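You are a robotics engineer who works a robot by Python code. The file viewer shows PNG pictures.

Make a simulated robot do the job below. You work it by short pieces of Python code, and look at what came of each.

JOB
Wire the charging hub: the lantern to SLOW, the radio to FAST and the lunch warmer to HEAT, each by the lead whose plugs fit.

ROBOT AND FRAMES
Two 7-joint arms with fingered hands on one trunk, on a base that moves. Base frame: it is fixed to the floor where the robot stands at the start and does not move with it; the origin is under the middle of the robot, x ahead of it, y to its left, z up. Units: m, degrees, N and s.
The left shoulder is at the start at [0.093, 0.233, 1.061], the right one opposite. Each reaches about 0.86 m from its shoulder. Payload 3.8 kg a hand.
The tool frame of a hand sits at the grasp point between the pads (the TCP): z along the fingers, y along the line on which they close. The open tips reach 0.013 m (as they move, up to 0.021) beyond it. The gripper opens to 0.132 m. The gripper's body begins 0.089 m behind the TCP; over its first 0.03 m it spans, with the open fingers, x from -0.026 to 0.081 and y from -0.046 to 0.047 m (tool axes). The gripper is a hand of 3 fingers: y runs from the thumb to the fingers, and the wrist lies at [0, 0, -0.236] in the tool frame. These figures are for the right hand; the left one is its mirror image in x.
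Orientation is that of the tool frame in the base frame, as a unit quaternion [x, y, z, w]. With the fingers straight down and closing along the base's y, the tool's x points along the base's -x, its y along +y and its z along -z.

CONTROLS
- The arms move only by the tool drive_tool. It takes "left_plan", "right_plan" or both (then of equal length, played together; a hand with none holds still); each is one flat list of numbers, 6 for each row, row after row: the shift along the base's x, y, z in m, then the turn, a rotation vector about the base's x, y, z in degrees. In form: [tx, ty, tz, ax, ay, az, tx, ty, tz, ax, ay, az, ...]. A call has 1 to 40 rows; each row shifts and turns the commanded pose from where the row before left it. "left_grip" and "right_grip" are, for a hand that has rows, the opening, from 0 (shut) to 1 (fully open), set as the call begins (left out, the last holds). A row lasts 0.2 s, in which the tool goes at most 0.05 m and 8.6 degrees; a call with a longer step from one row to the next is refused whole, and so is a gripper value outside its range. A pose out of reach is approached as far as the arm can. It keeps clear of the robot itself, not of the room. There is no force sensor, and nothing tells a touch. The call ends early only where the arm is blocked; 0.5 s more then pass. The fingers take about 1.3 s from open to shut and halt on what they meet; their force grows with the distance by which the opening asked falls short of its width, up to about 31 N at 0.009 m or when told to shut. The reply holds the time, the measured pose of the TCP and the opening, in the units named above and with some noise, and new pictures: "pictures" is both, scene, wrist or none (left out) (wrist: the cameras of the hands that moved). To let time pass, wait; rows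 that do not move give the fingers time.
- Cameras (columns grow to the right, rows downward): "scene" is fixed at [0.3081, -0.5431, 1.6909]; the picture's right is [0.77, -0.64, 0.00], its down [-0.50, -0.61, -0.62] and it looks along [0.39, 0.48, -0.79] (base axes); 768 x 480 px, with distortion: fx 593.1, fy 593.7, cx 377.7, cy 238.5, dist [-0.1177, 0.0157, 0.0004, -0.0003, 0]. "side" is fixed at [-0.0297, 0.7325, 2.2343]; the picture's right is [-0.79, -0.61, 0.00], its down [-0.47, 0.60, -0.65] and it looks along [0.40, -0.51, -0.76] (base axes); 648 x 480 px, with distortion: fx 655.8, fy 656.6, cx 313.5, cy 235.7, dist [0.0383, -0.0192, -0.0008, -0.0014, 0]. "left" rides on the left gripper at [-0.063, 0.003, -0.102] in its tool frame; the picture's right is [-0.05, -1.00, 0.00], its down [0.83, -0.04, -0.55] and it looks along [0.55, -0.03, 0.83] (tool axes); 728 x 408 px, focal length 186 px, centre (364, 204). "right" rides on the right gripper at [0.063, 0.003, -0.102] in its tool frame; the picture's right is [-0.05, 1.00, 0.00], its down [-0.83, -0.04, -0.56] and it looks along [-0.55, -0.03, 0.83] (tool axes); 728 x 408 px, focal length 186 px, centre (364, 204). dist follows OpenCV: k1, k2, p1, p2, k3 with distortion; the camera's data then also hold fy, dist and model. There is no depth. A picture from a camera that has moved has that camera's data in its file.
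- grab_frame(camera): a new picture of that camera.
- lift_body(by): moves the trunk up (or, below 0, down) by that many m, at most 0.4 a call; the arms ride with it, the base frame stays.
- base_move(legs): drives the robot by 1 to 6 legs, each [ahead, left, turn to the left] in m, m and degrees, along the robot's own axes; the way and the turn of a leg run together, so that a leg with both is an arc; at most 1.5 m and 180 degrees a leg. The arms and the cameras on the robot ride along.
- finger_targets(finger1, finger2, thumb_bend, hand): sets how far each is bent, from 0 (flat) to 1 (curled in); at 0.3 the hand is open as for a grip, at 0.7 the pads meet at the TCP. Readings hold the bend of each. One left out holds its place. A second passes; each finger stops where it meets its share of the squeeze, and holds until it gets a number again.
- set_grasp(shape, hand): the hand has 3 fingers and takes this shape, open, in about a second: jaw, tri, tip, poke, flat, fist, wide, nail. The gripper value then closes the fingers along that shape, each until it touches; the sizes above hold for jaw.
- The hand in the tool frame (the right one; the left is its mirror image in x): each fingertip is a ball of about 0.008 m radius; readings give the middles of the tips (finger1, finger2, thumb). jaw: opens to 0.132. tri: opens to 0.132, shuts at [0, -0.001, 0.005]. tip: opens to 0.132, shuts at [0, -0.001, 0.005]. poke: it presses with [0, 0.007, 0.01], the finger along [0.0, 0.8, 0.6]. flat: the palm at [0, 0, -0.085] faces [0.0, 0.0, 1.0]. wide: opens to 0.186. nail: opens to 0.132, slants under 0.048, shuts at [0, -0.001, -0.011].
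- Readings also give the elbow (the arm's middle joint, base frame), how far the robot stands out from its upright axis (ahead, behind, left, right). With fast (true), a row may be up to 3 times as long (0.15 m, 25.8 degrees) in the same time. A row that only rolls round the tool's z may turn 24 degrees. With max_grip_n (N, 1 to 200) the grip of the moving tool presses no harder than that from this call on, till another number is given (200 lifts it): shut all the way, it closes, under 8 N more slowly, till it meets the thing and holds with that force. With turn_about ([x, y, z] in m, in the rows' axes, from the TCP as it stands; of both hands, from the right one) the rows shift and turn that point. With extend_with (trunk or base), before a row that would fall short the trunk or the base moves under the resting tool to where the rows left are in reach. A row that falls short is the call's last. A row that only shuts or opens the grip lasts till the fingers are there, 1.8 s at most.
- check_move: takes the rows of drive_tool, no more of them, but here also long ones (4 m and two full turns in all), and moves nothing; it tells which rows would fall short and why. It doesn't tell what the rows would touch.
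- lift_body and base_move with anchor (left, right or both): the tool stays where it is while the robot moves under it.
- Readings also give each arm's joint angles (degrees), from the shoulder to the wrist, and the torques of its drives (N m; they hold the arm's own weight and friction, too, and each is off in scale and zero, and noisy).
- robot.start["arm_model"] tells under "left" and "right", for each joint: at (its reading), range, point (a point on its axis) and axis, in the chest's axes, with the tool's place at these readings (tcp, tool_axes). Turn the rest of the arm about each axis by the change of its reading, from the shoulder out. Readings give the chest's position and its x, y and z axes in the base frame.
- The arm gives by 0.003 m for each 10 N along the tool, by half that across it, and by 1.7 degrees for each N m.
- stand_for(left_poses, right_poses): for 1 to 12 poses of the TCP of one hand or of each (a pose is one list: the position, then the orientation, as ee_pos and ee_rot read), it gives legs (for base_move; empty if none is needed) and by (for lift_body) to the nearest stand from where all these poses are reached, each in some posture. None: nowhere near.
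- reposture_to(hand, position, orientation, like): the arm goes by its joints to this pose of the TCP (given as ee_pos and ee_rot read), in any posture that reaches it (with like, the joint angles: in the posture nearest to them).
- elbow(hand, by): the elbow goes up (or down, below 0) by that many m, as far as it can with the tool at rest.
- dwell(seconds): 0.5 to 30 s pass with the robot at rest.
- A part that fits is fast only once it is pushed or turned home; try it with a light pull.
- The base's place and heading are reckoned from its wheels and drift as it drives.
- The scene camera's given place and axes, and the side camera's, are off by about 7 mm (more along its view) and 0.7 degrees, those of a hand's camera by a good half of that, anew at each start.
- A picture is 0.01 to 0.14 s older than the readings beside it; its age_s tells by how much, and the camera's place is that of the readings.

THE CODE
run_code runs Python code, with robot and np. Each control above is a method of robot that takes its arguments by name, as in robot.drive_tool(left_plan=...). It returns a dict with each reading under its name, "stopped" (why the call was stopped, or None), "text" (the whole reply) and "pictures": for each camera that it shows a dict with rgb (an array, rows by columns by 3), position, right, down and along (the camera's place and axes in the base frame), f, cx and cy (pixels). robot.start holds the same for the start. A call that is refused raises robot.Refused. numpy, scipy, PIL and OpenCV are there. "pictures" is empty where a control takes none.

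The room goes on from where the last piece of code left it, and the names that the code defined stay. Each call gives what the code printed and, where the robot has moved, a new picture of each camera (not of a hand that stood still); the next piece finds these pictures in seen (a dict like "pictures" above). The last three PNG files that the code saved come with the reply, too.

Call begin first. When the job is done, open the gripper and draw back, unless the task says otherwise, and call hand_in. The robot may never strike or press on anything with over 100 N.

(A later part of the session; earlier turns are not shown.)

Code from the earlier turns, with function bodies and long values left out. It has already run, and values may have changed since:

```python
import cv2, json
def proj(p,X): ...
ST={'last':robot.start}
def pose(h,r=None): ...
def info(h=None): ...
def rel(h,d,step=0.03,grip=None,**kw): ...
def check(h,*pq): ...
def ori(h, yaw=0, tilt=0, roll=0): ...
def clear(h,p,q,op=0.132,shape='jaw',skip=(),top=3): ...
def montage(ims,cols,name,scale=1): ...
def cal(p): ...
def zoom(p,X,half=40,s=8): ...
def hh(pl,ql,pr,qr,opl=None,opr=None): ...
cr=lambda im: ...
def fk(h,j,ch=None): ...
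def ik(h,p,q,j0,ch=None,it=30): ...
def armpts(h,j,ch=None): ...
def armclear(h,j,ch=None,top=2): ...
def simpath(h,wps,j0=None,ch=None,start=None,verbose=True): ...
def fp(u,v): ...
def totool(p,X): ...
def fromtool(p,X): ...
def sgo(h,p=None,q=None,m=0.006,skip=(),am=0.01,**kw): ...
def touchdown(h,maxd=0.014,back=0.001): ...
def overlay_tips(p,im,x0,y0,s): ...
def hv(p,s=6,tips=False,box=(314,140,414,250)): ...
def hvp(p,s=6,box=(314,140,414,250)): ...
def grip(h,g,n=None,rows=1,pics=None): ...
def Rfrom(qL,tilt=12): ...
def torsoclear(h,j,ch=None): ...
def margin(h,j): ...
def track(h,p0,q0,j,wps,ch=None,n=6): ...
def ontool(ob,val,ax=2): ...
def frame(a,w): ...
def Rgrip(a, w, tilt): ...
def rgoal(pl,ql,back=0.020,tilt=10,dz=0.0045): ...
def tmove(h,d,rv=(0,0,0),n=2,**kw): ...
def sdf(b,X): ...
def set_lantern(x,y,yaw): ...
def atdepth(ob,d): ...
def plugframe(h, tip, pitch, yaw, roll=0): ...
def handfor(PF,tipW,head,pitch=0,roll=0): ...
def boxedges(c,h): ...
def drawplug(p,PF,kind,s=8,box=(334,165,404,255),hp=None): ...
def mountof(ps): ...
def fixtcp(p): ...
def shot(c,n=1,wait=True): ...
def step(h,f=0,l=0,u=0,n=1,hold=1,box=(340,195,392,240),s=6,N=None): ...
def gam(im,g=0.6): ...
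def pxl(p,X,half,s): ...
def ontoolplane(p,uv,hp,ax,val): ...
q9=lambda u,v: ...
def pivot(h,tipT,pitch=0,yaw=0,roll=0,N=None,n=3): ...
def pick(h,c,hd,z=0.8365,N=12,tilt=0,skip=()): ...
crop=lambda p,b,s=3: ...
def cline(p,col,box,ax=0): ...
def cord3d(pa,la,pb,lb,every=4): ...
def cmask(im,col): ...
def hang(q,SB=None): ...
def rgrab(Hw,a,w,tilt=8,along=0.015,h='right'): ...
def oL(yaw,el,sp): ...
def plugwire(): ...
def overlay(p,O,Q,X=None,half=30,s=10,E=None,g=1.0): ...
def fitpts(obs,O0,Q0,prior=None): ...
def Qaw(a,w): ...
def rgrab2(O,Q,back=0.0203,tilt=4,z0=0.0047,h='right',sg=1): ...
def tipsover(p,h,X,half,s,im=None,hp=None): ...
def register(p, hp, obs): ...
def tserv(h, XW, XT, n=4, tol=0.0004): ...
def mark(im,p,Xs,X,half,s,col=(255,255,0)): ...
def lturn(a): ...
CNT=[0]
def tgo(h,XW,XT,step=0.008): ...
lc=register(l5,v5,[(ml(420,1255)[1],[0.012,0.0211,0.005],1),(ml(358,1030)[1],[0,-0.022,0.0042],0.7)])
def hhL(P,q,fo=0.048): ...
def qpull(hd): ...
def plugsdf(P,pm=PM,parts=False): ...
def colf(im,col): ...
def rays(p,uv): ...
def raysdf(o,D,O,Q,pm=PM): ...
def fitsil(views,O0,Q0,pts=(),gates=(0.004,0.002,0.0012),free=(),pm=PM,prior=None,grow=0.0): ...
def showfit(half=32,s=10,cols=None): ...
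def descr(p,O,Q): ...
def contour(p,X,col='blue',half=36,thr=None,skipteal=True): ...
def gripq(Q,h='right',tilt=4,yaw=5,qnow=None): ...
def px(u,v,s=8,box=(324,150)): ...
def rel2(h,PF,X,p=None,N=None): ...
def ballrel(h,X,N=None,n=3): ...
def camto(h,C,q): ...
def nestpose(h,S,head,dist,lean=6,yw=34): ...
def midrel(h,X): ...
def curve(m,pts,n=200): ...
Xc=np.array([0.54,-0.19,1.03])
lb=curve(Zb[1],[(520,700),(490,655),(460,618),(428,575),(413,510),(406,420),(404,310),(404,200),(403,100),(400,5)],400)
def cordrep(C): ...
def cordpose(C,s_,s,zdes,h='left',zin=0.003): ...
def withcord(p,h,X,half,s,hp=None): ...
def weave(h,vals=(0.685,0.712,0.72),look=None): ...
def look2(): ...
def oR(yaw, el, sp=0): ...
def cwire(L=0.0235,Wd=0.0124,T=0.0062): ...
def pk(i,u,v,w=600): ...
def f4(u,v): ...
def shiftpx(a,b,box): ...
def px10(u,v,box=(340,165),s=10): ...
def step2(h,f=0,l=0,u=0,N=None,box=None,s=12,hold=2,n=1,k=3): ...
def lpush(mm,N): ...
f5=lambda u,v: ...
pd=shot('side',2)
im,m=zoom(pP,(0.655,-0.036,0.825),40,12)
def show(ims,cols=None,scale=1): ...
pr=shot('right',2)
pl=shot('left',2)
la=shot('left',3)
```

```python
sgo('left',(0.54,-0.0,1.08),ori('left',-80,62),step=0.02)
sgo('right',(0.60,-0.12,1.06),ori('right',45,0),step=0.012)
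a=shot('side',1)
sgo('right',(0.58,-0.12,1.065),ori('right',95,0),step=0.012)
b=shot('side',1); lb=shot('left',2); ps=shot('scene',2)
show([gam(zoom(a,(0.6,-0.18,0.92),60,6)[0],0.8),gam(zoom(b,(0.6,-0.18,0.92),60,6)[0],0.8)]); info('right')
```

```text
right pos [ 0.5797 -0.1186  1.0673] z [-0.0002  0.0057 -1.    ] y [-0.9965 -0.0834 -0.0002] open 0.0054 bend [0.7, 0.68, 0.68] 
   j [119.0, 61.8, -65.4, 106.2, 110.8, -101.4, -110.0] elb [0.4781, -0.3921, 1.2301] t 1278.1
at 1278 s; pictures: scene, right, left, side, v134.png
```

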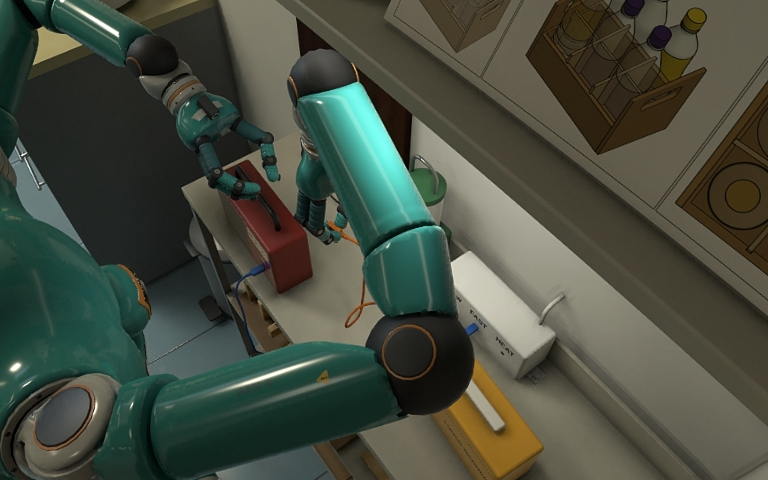

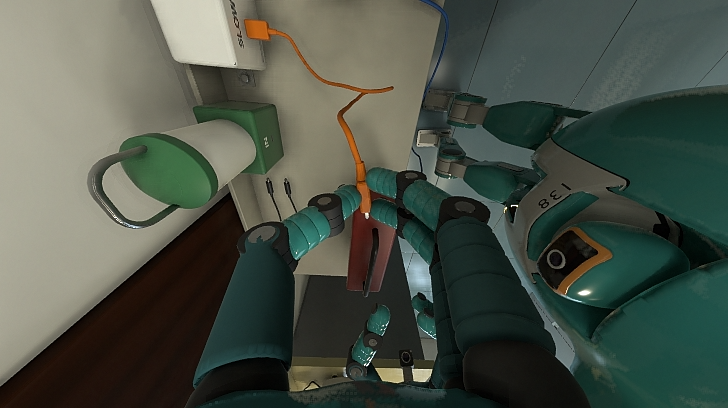

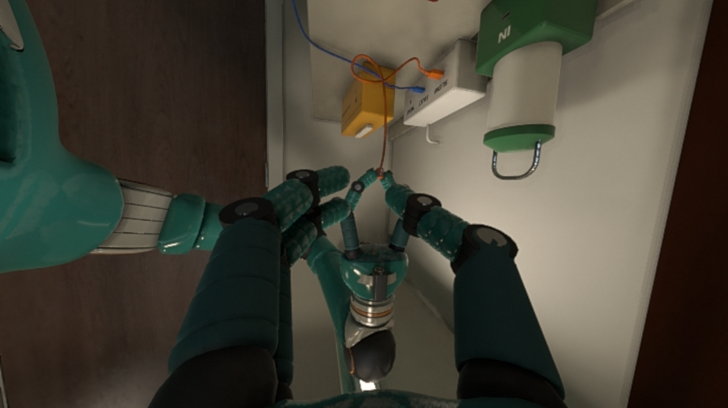

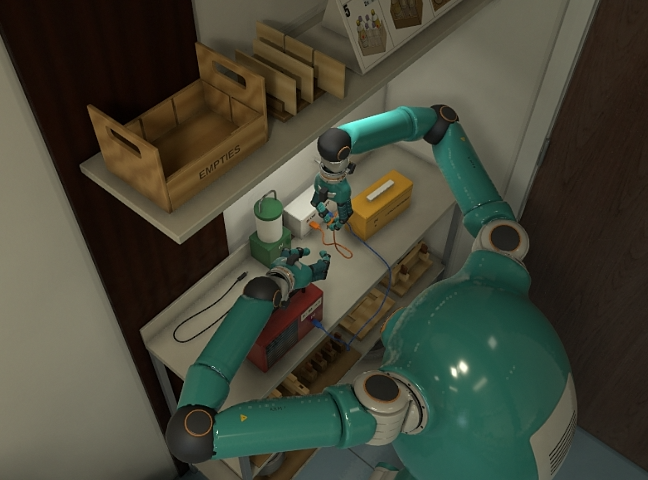

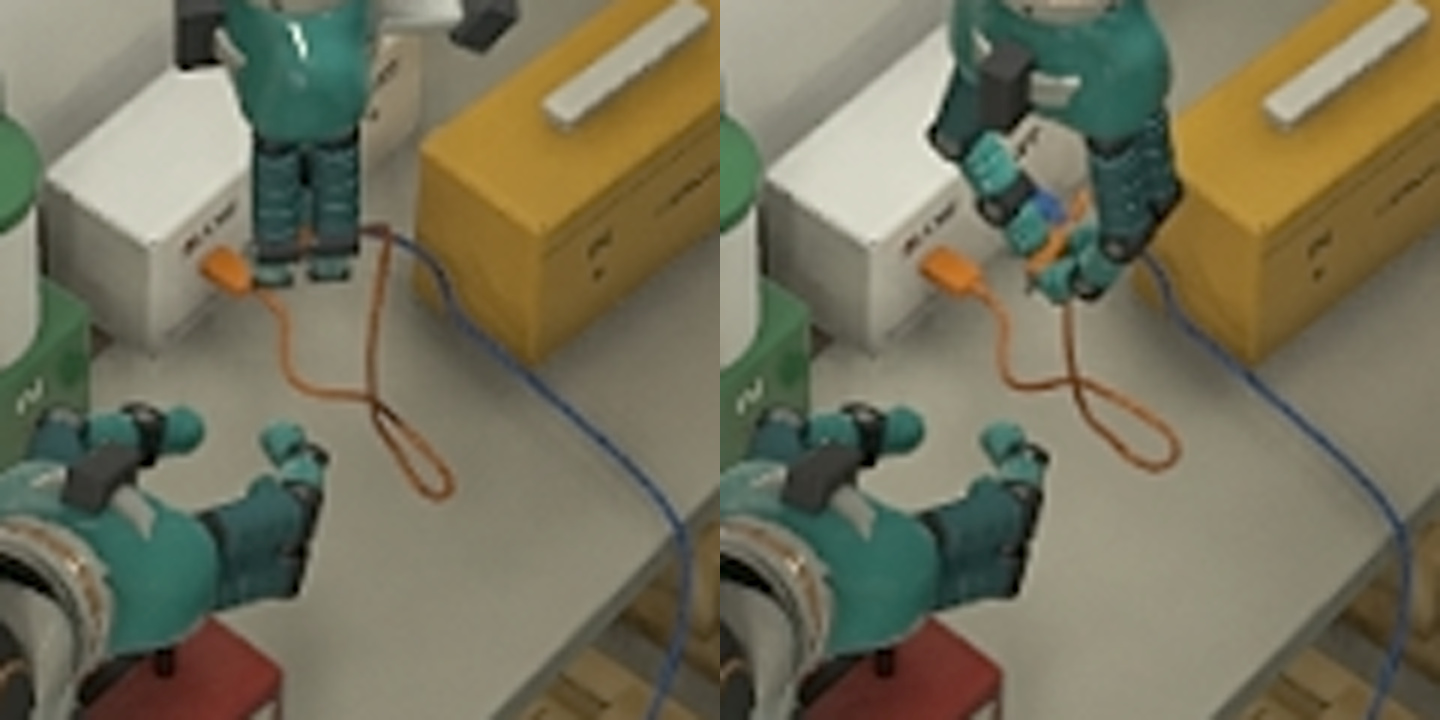

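```python
sgo('right',(0.60,-0.17,1.06),ori('right',45,0),step=0.012)
sgo('right',(0.625,-0.20,1.062),ori('right',5,0),step=0.012)
sgo('left',(0.54,-0.125,1.045),ori('left',-68,75),step=0.02); la=shot('left',3)
sgo('left',(0.60,-0.125,1.035),ori('left',-104,75),step=0.02); lb=shot('left',3)
Xc=np.array([0.585,-0.21,1.025])
ia,ma=zoom(la,Xc,70,6); ib,mb=zoom(lb,Xc,70,6); show([gam(ia,0.7),gam(ib,0.7)]); info()
```

```text
goto err right [ 0.0009 -0.0011 -0.0028] 0.21172163467560912
Traceback (most recent call last):
  File "code299", line 4, in <module>
    sgo('left',(0.60,-0.125,1.035),ori('left',-104,75),step=0.02); lb=shot('left',3)
    ~~~^^^^^^^^^^^^^^^^^^^^^^^^^^^^^^^^^^^^^^^^^^^^^^^^^^^^^^^^^^
  File "code38", line 7, in sgo
    if c[0]<m: raise Exception('too close %s'%(c,))
               ^^^^^^^^^^^^^^^^^^^^^^^^^^^^^^^^^^^^
Exception: too close (0.0027, 'rhandle')
at 1284 s; pictures: scene, right, left, side
```

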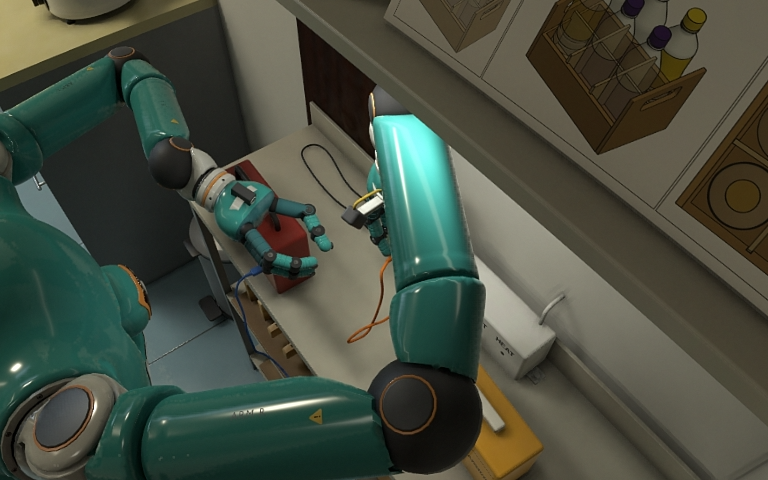

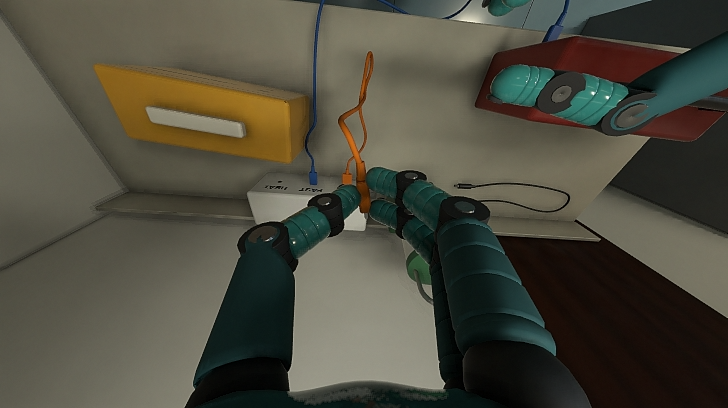

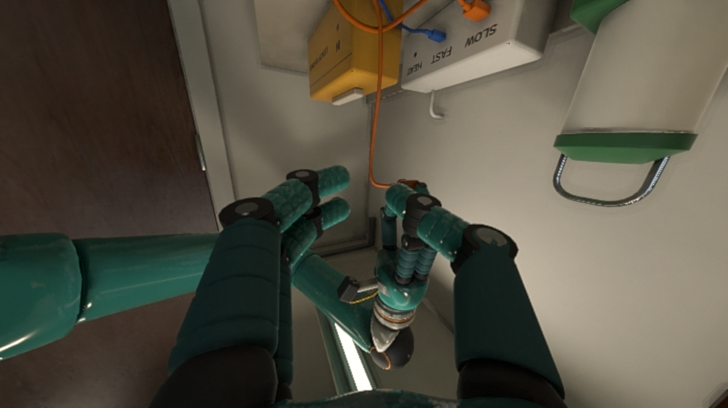

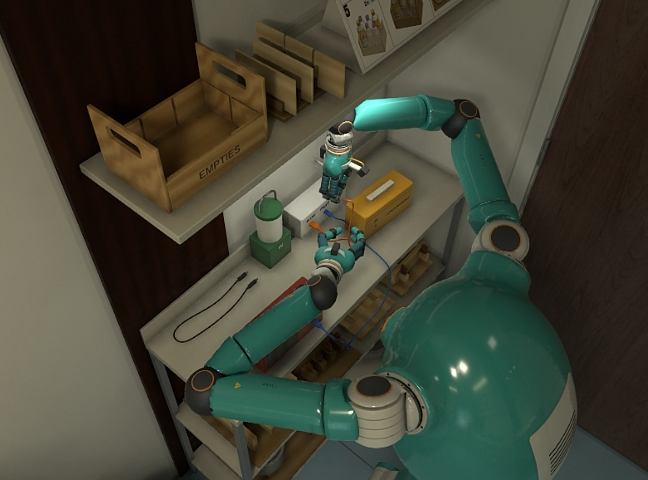

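```python
sgo('left',(0.59,-0.14,1.047),ori('left',-104,72),step=0.02); lb=shot('left',3)
Xc=np.array([0.585,-0.21,1.025])
ia,ma=zoom(la,Xc,70,6); ib,mb=zoom(lb,Xc,70,6); show([gam(ia,0.7),gam(ib,0.7)]); info()
```

```text
left pos [ 0.5904 -0.1392  1.0473] z [-0.2297 -0.9225 -0.3102] y [-0.9705  0.2409  0.0022] open 0.0219 bend [0.63, 0.63, 0.64] 
   j [135.1, 44.2, -120.0, 95.3, 40.3, 41.0, -30.1] elb [0.4977, 0.2907, 1.27] t 1286.6
right pos [ 0.6232 -0.2     1.0635] z [-0.002  -0.0001 -1.    ] y [-0.0879  0.9961  0.0001] open 0.0052 bend [0.7, 0.69, 0.68] 
   j [120.4, 71.0, -73.0, 99.8, 110.1, -100.0, -37.0] elb [0.4441, -0.4289, 1.2395] t 1286.6
at 1287 s; pictures: scene, left, side, v135.png
```

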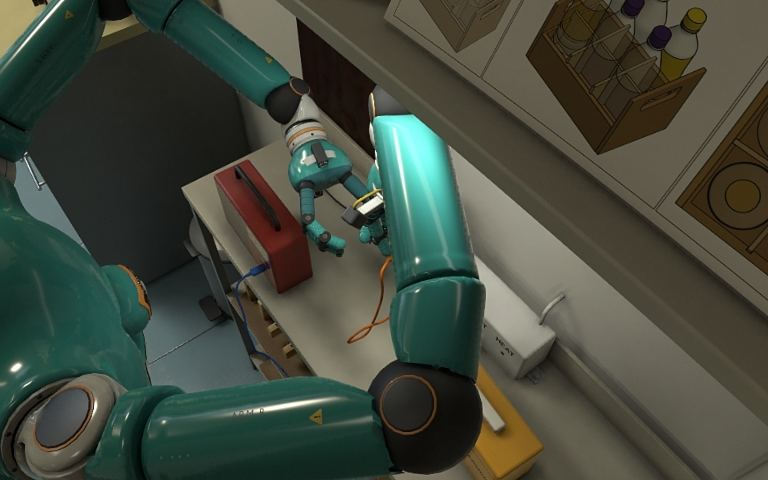

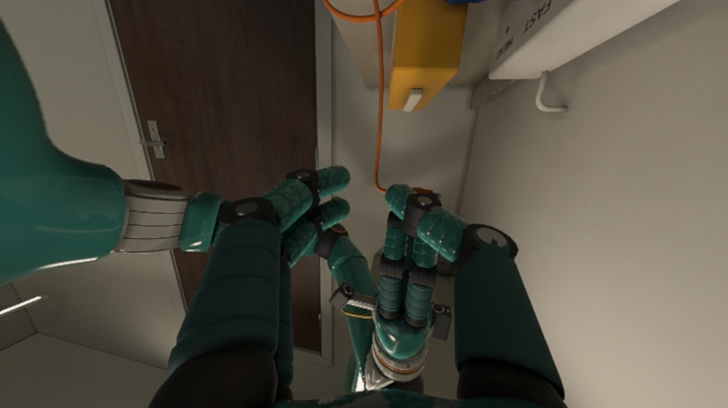

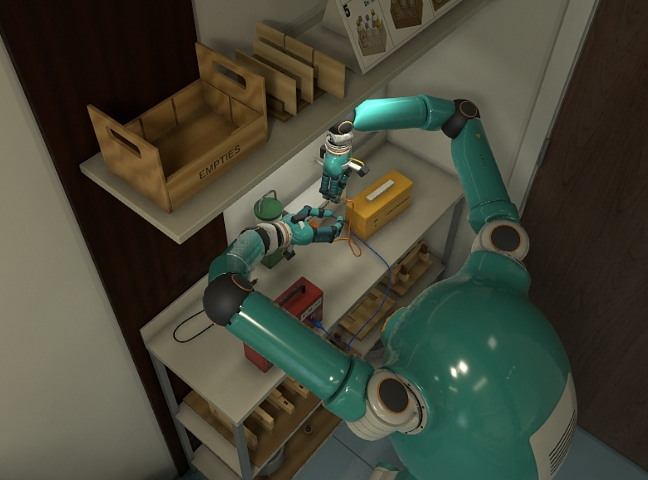

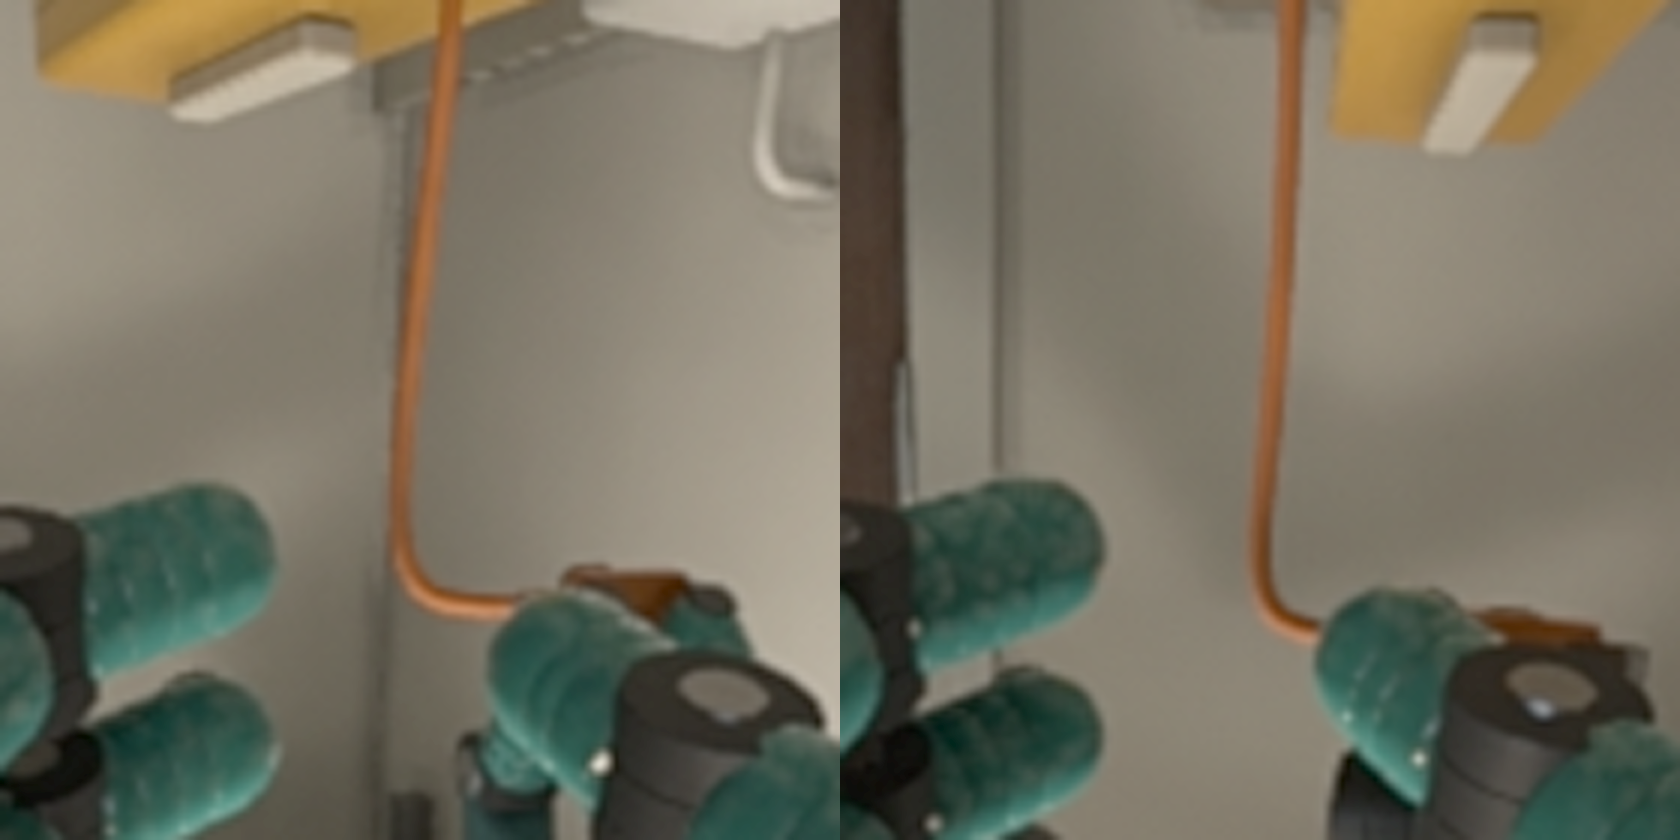

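```python
ca=curve(ma,[(500,608),(450,604),(420,590),(404,555),(402,500),(408,400),(420,280),(436,140),(450,20)])
cb=curve(mb,[(1315,632),(1285,620),(1266,595),(1262,550),(1266,480),(1274,380),(1281,260),(1287,120),(1291,10)])
C=cord3d(la,ca,lb,cb,every=8); s_=cordrep(C)
```

```text
[ 0.5967 -0.1984  1.0563  0.0002] 0.0 head 84 droop -13
[ 0.5958 -0.208   1.0585  0.0009] 0.01 head 80 droop -10
[ 0.5938 -0.2153  1.0592  0.0001] 0.018 head 43 droop 15
[ 0.5887 -0.2145  1.0559  0.    ] 0.024 head 1 droop 43
[ 0.5862 -0.2155  1.0521  0.0001] 0.028 head 22 droop 64
[ 0.5849 -0.2161  1.0476  0.0002] 0.033 head 32 droop 78
[ 0.5845 -0.2166  1.0424  0.0003] 0.038 head 71 droop 84
[ 0.5846 -0.2172  1.0374  0.0003] 0.043 head 102 droop 83
[ 0.5848 -0.2178  1.0327  0.0002] 0.048 head 110 droop 84
[ 0.5849 -0.2181  1.0278  0.0002] 0.053 head 126 droop 87
[ 0.5851 -0.2182  1.0229  0.0002] 0.058 head -169 droop 88
[ 0.5852 -0.2181  1.0182  0.0002] 0.063 head -113 droop 87
[ 0.5853 -0.2178  1.0136  0.0002] 0.067 head -99 droop 85
[ 0.5853 -0.2172  1.0088  0.0002] 0.072 head -95 droop 83
[ 0.5853 -0.2166  1.0044  0.0001] 0.076 head -93 droop 81
[ 0.5854 -0.2159  1.0001  0.    ] 0.081 head -92 droop 80
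[ 0.5854 -0.2151  0.9959  0.    ] 0.085 head -91 droop 79
[ 0.5854 -0.2143  0.9918  0.0001] 0.089 head -90 droop 79
[ 0.5854 -0.2134  0.9875  0.0002] 0.094 head -90 droop 78
[ 0.5854 -0.2127  0.9835  0.0001] 0.098 head -90 droop 79
[ 0.5854 -0.2119  0.9797  0.0001] 0.102 head -90 droop 80
[ 0.5854 -0.2112  0.9758  0.    ] 0.106 head -91 droop 80
[ 0.5854 -0.2106  0.972   0.    ] 0.109 head -92 droop 82
[ 0.5855 -0.2101  0.9682  0.    ] 0.113 head -94 droop 86
[ 0.5855 -0.2101  0.9654  0.0021] 0.116 head 130 droop 90
at 1287 s; pictures: none, as the robot has not moved
```

```python
Pc,pw,qw=cordpose(C[4:],s_[4:],0.047,[0,-1,-0.2]); print(Pc,pw,qw.apply([0,0,1]),qw.apply([1,0,0]))
qw=oL(-90,6,0); pw=Pc-qw.apply([0,0,0.003])
print(hh(pw,qw,*pose('right')),clear('left',pw,qw,0.022))
wps=[(pw+[0,0.035,0.003],qw),(pw,qw),((0.59,-0.20,1.035),oL(-90,8,-50)),((0.60,-0.19,1.035),oL(-90,8,-100))]
j,_,_=simpath('left',wps)
print([ (i,round(x['at'],0),x['range']) for i,x in enumerate(robot.start['arm_model']['left']['joints'])] if 'joints' in robot.start['arm_model']['left'] else robot.start['arm_model']['left'].keys())
check('left',*wps)
```

```text
[ 0.5847 -0.2177  1.0337] [ 0.5847 -0.2147  1.0335] [-0.0038 -0.9968  0.08  ] [-0.0133  0.08    0.9967]
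0.004956049616618507 [(0.0236, 'rhandle'), (0.0567, 'radio'), (0.0934, 'ltop')]
left [ 0.5847 -0.1797  1.037 ] j [110.  46. -92. 106.  60.  14. -60.] err 0.000 arm (0.031, 'rhandle') hand [(0.026, 'rhandle')] elb [0.52 0.33 1.15]
left [ 0.5847 -0.2147  1.034 ] j [109.  40. -90. 102.  61.  11. -62.] err 0.000 arm (0.029, 'rhandle') hand [(0.0236, 'rhandle')] elb [0.53 0.3  1.14]
left [ 0.59  -0.2    1.035] j [ 120.   42. -103.  103.   74.   20.  -18.] err 0.000 arm (0.03, 'rhandle') hand [(0.0335, 'rhandle')] elb [0.52 0.3  1.2 ]
left [ 0.6   -0.19   1.035] j [ 126.   41. -112.  101.   78.   28.   33.] err 0.000 arm (0.039, 'rhandle') hand [(0.0362, 'rhandle')] elb [0.52 0.28 1.23]
dict_keys(['at', 'range', 'point', 'axis', 'slides', 'tcp', 'tool_axes'])
every row is in reach
left fingertips at the last pose, as now bent (base frame): [[0.592, -0.198, 1.056], [0.615, -0.197, 1.051], [0.597, -0.191, 1.016]]
at 1287 s; pictures: scene, side
```

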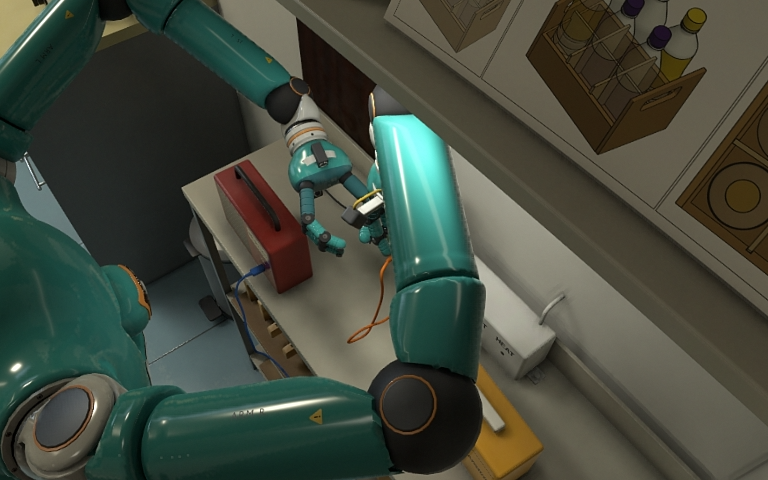

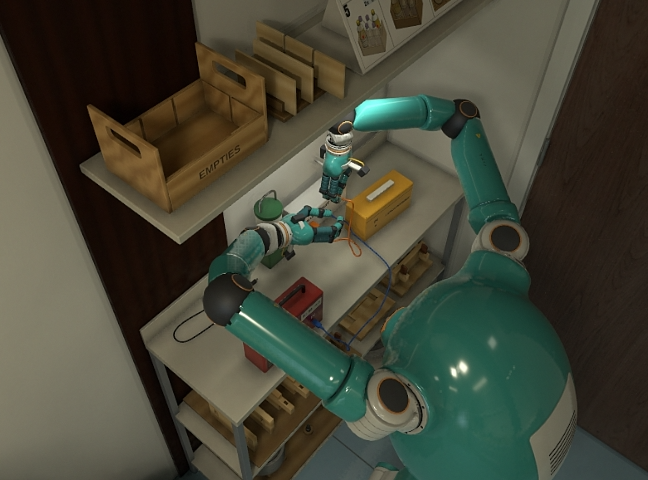

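```python
for y_,e_,s1 in [(-90,3,0),(-80,3,0),(-75,3,0),(-80,3,-8),(-85,2,-10)]:
    q_=oL(y_,e_,s1); p_=Pc+[0,0,-0.001]-q_.apply([0,0,0.003]); print(y_,e_,s1,round(hh(p_,q_,*pose('right')),4),round(hh(p_-q_.apply([0,0,0.02]),q_,*pose('right')),4),clear('left',p_,q_,0.022,top=1),clear('left',p_-q_.apply([0,0,0.035]),q_,0.022,top=1))
qw=oL(-82,3,-8); Pc2=Pc+[0,0,-0.001]; pw=Pc2-qw.apply([0,0,0.003])
sgo('left',pw-qw.apply([0,0,0.035]),qw,step=0.015,m=0.004)
lc=shot('left',3)
im=hv(lc,6,box=(304,120,424,260)).copy()
for c_ in C[4:]:
    uv=(proj(cal(lc),c_[:3])[0]-[304,120]+.5)*6-.5; cv2.circle(im,tuple(map(int,uv)),3,(0,255,255),-1)
show([gam(im,0.7)]); info('left')
```

```text
-90 3 0 0.0076 0.0073 [(0.0105, 'rhandle')] [(0.0116, 'rhandle')]
-80 3 0 0.0066 0.0083 [(0.0088, 'rhandle')] [(0.0123, 'rhandle')]
-75 3 0 0.0067 0.0094 [(0.0146, 'rhandle')] [(0.0199, 'rhandle')]
-80 3 -8 0.0113 0.0118 [(0.0088, 'rhandle')] [(0.0123, 'rhandle')]
-85 2 -10 0.0132 0.0125 [(0.0041, 'rhandle')] [(0.0053, 'rhandle')]
Traceback (most recent call last):
  File "code303", line 4, in <module>
    sgo('left',pw-qw.apply([0,0,0.035]),qw,step=0.015,m=0.004)
    ~~~^^^^^^^^^^^^^^^^^^^^^^^^^^^^^^^^^^^^^^^^^^^^^^^^^^^^^^^
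  File "code38", line 11, in sgo
    if we>0.004 or (worst[0]<am and worst[1] not in skip): raise Exception('arm: err %.3f %s %s'%(we,worst,j.round(0)))
                                                           ^^^^^^^^^^^^^^^^^^^^^^^^^^^^^^^^^^^^^^^^^^^^^^^^^^^^^^^^^^^^
Exception: arm: err 0.000 (0.007, 'rhandle') [ 80.  39. -58. 113.  61. -14. -73.]
at 1287 s; pictures: none, as the robot has not moved
```

```python
qw=oL(-87,8,-12); Pc2=Pc+[0,0,-0.002]; pw=Pc2-qw.apply([0,0,0.003])
print(hh(pw,qw,*pose('right')),clear('left',pw,qw,0.022,top=1)); simpath('left',[(pw-qw.apply([0,0,0.035]),qw),(pw,qw)])
sgo('left',pw-qw.apply([0,0,0.035]),qw,step=0.015,m=0.004)
lc=shot('left',3)
im=hv(lc,6,box=(304,120,424,260)).copy()
for c_ in C[4:]:
    uv=(proj(cal(lc),c_[:3])[0]-[304,120]+.5)*6-.5; cv2.circle(im,tuple(map(int,uv)),3,(0,255,255),-1)
show([gam(im,0.7)]); info('left')
```

```text
0.012913315363892036 [(0.0281, 'rhandle')]
left [ 0.5827 -0.1801  1.037 ] j [106.  47. -86. 109.  68.   5. -59.] err 0.000 arm (0.038, 'rhandle') hand [(0.0329, 'rhandle')] elb [0.52 0.34 1.14]
left [ 0.5846 -0.2147  1.0321] j [104.  40. -82. 105.  68.   1. -60.] err 0.000 arm (0.033, 'rhandle') hand [(0.0281, 'rhandle')] elb [0.53 0.31 1.11]
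left pos [ 0.584  -0.1795  1.0369] z [ 0.0523 -0.9889 -0.139 ] y [-0.9751 -0.0806  0.2067] open 0.0219 bend [0.63, 0.63, 0.64] 
   j [106.3, 47.1, -86.4, 109.3, 67.1, 5.8, -57.0] elb [0.5171, 0.3406, 1.1379] t 1288.4
at 1288 s; pictures: scene, left, side, v136.png
```

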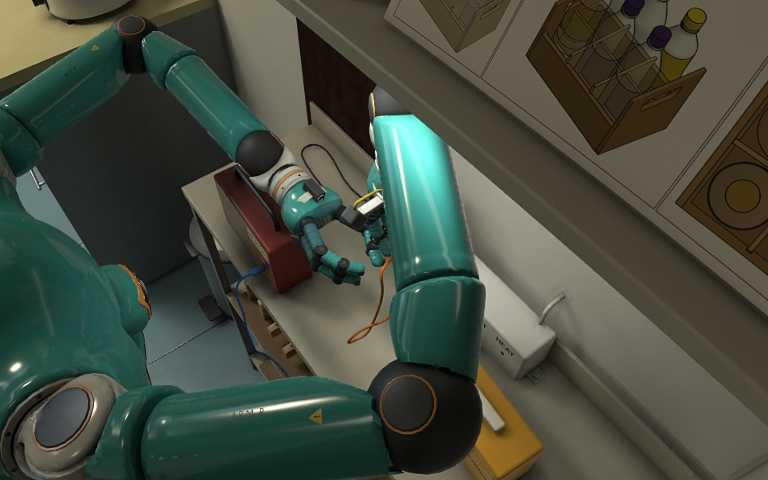

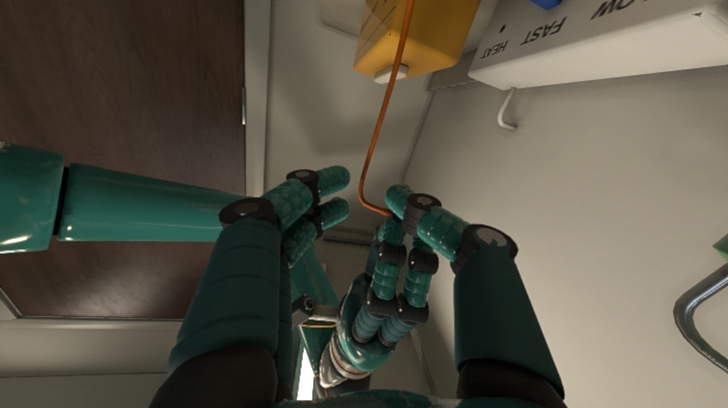

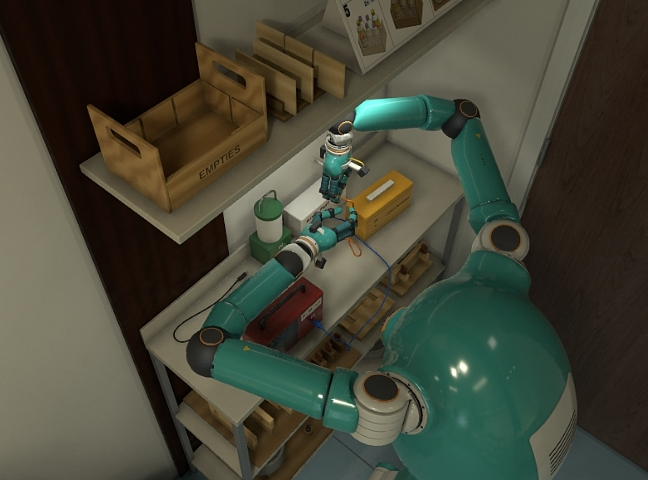

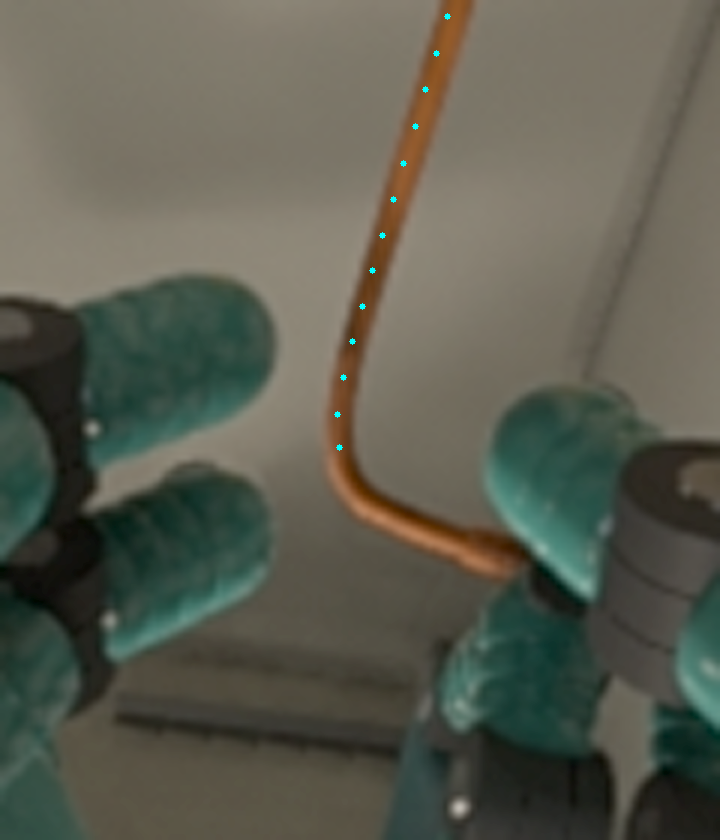

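```python
p=tserv('left',Pc2,np.array([0,0,0.003]))
print([totool(p,c_[:3]).round(4) for c_ in C[5:13]])
ims=[gam(hv(p),0.7)]
ims+=weave('left',look=lambda: gam(hv(shot('left',1)),0.7))
show(ims[:1]+ims[2:]); print(ST['last']['right_opening'])
```

```text
at [0.0014 0.0006 0.0031]
[array([ 0.0166,  0.0036, -0.0006]), array([0.0116, 0.003 , 0.0005]), array([0.0068, 0.0019, 0.0019]), array([0.0024, 0.0008, 0.0031]), array([-0.0023, -0.0004,  0.0041]), array([-0.007 , -0.0015,  0.0049]), array([-0.0116, -0.0026,  0.0054]), array([-0.0161, -0.0037,  0.0057])]
0.685 [[-0.0121, 0.0115, 0.0049], [0.0121, 0.0106, 0.0049], [0.0005, -0.0113, 0.0049]] [0.68, 0.68, 0.68]
0.712 [[-0.0122, 0.0085, 0.0045], [0.0121, 0.0083, 0.0049], [-0.0011, -0.0097, 0.0042]] [0.7, 0.7, 0.7]
0.72 [[-0.0121, 0.0069, 0.004], [0.0122, 0.0071, 0.0042], [0.0004, -0.0084, 0.0033]] [0.71, 0.71, 0.71]
0.0052
at 1298 s; pictures: scene, left, side, v137.png
```

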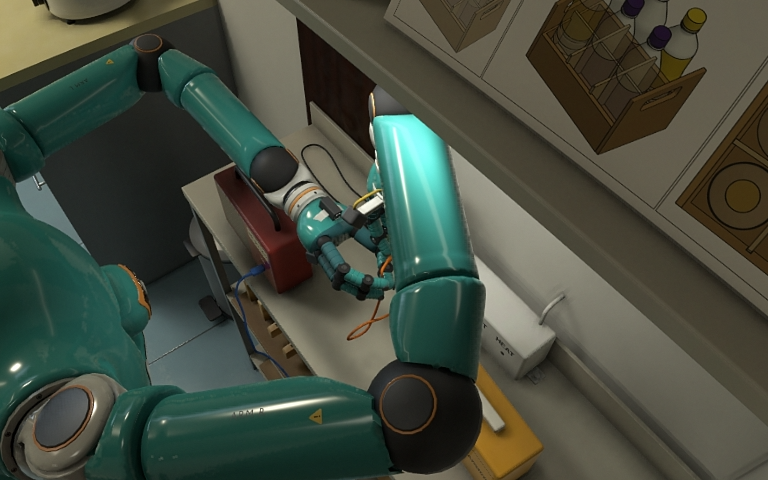

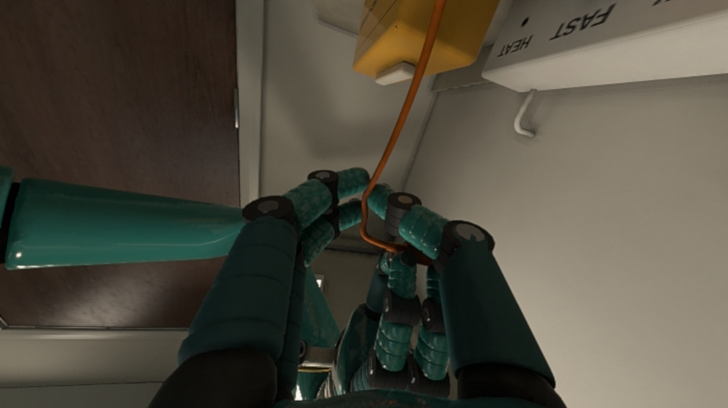

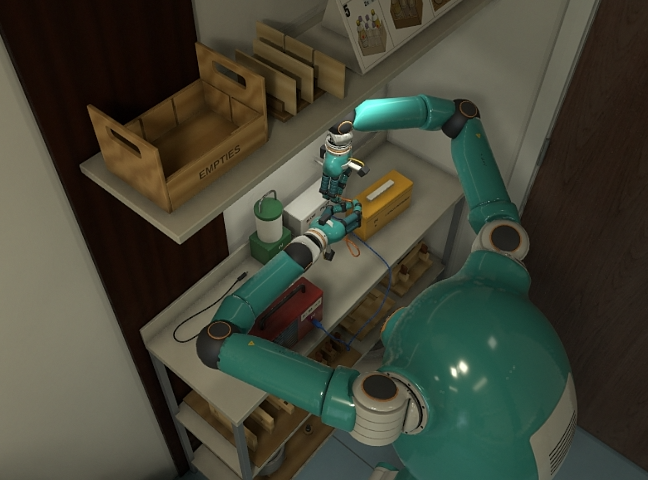

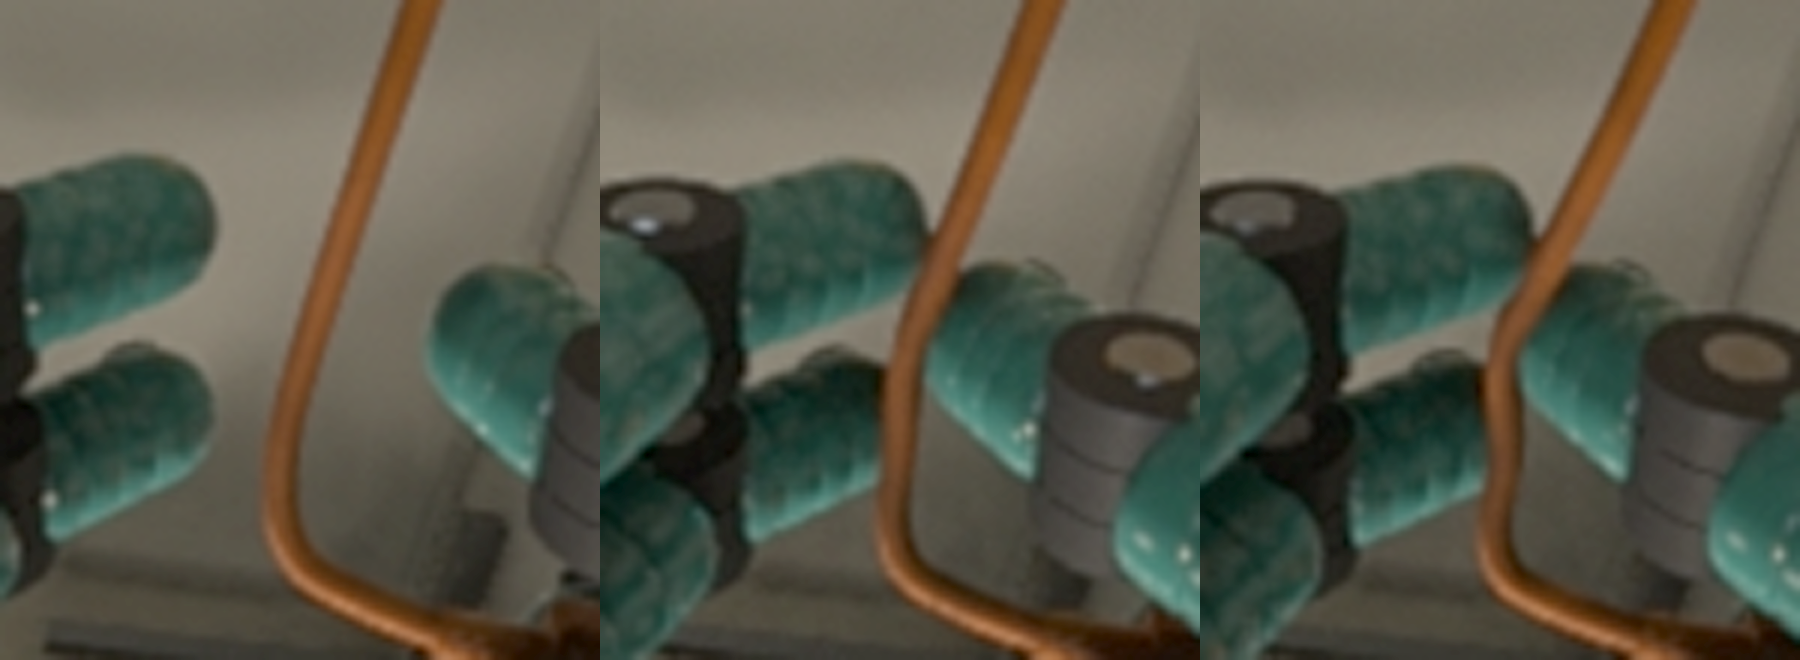

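```python
grip('right',0.17); a=shot('left',1)
sgo('right',(0.65,-0.21,1.072),ori('right',5,0),step=0.01,m=0.002)
sgo('right',(0.665,-0.28,1.07),ori('right',20,0),step=0.02,m=0.002)
b=shot('left',2); c=shot('right',2)
show([gam(hv(a,5,box=(304,140,444,280)),0.7),gam(hv(b,5,box=(304,140,444,280)),0.7)])
```

```text
grip 0.022 [[0.0123, 0.0188, 0.0054], [-0.0118, 0.0192, 0.0047], [-0.0003, -0.0191, 0.004]] [0.63, 0.63, 0.63]
goto err right [ 0.0018  0.0022 -0.0017] 0.23334074008471775
goto err right [-0.0031  0.     -0.0008] 0.4202404427035555
at 1305 s; pictures: scene, right, side, v138.png
```

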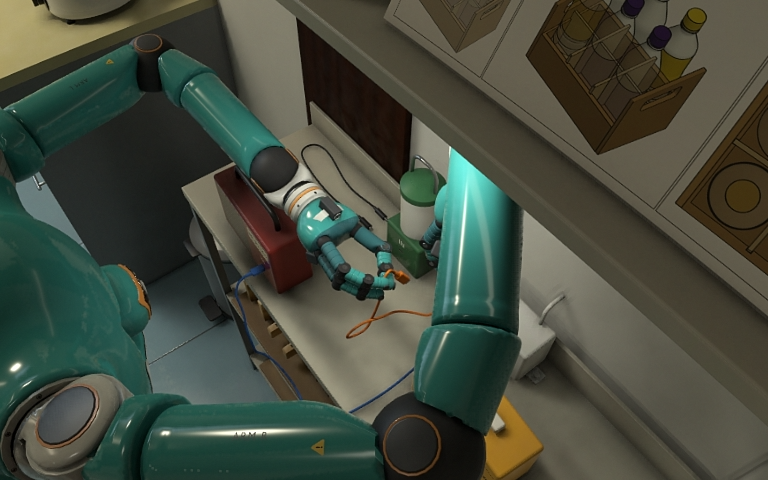

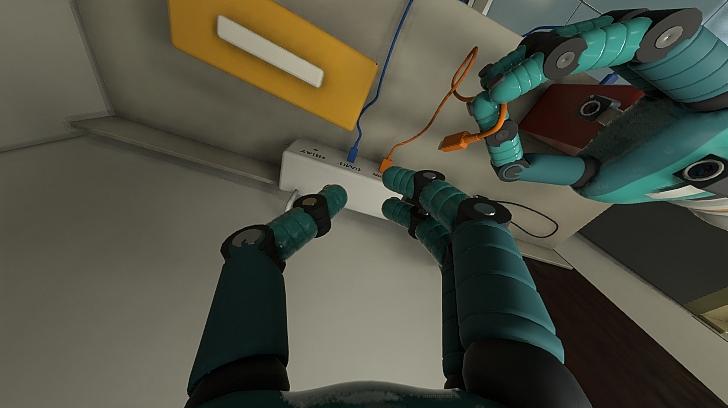

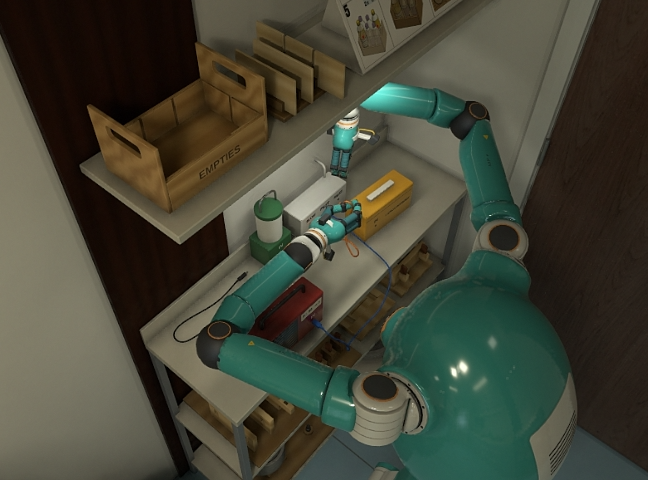

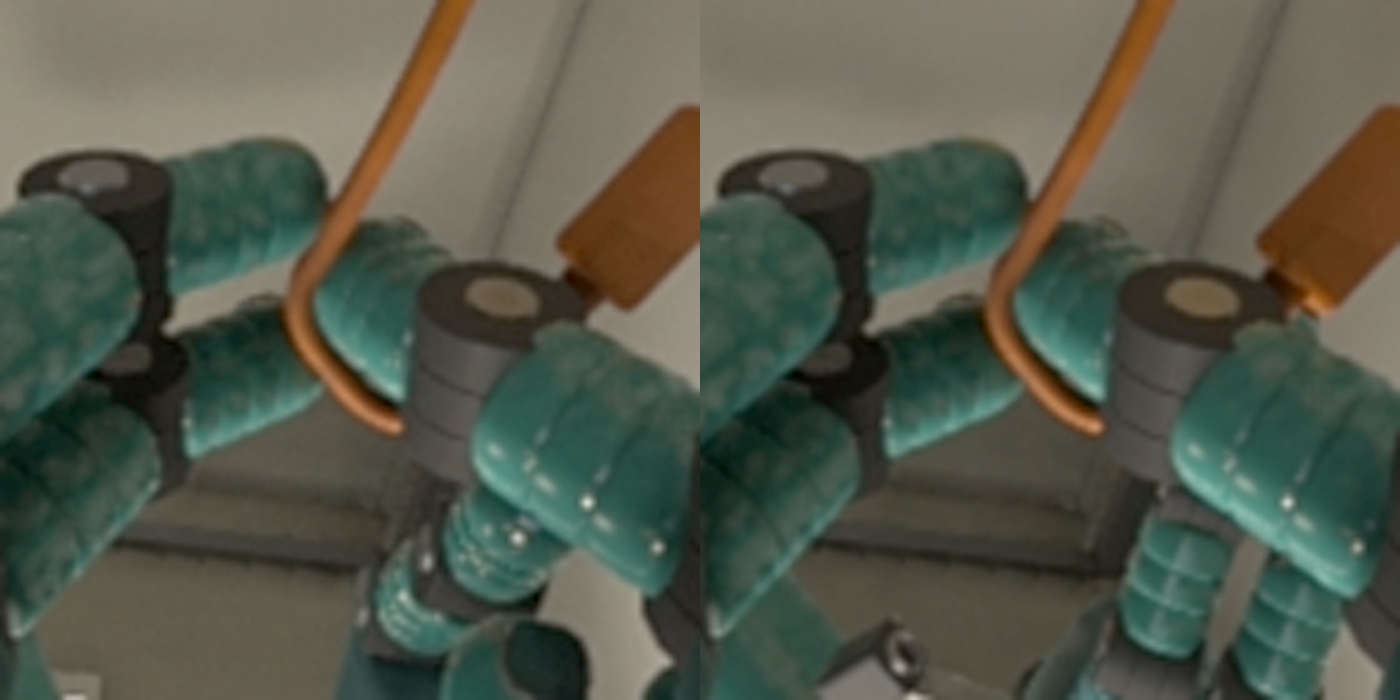

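```python
sgo('right',(0.62,-0.31,1.06),ori('right',20,0),step=0.02,m=0.002)
sgo('left',(0.595,-0.20,1.032),oL(-89,9,-55),step=0.01,astep=6)
sgo('left',(0.60,-0.19,1.035),oL(-90,9,-95),step=0.01,astep=6)
wps=[((0.60,-0.30,1.04),ori('right',-30,-20)),((0.60,-0.28,1.02),ori('right',-65,-55)),((0.61,-0.27,1.0),oR(95,11))]
simpath('right',wps)
pl=shot('left',2); pr=shot('right',2); show([pl['rgb'],pr['rgb']]); info()
```

```text
goto err right [ 0.0027 -0.0002  0.0017] 0.3331019977920827
right [ 0.6  -0.3   1.04] j [ 113.   81.  -76.   88.  123. -106.  -23.] err 0.000 arm (0.033, 'shelf') hand [(0.0612, 'shelf')] elb [ 0.41 -0.48  1.22]
right [ 0.6  -0.28  1.02] j [ 97.  85. -78.  78. 155. -95. -10.] err 0.000 arm (0.074, 'wall') hand [(0.0727, 'warmer')] elb [ 0.39 -0.5   1.18]
right [ 0.61 -0.27  1.  ] j [ 52.  81. -33.  83. 164. -82.  -4.] err 0.000 arm (0.059, 'rwall') hand [(0.049, 'whandle')] elb [ 0.33 -0.53  1.08]
left pos [ 0.5999 -0.1897  1.0325] z [ 0.0005 -0.9885 -0.151 ] y [ 0.0865 -0.1504  0.9848] open 0.0032 bend [0.71, 0.71, 0.71] 
   j [125.4, 41.4, -110.8, 101.6, 76.2, 26.3, 28.7] elb [0.5205, 0.2873, 1.2231] t 1311.7
right pos [ 0.6229 -0.3101  1.0617] z [-0.0066  0.0029 -1.    ] y [-0.3407  0.9401  0.005 ] open 0.0223 bend [0.63, 0.63, 0.63] 
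   j [114.1, 84.2, -70.1, 98.6, 108.2, -102.4, -66.8] elb [0.3958, -0.4857, 1.2269] t 1311.7
at 1312 s; pictures: scene, right, left, side, v139.png
```

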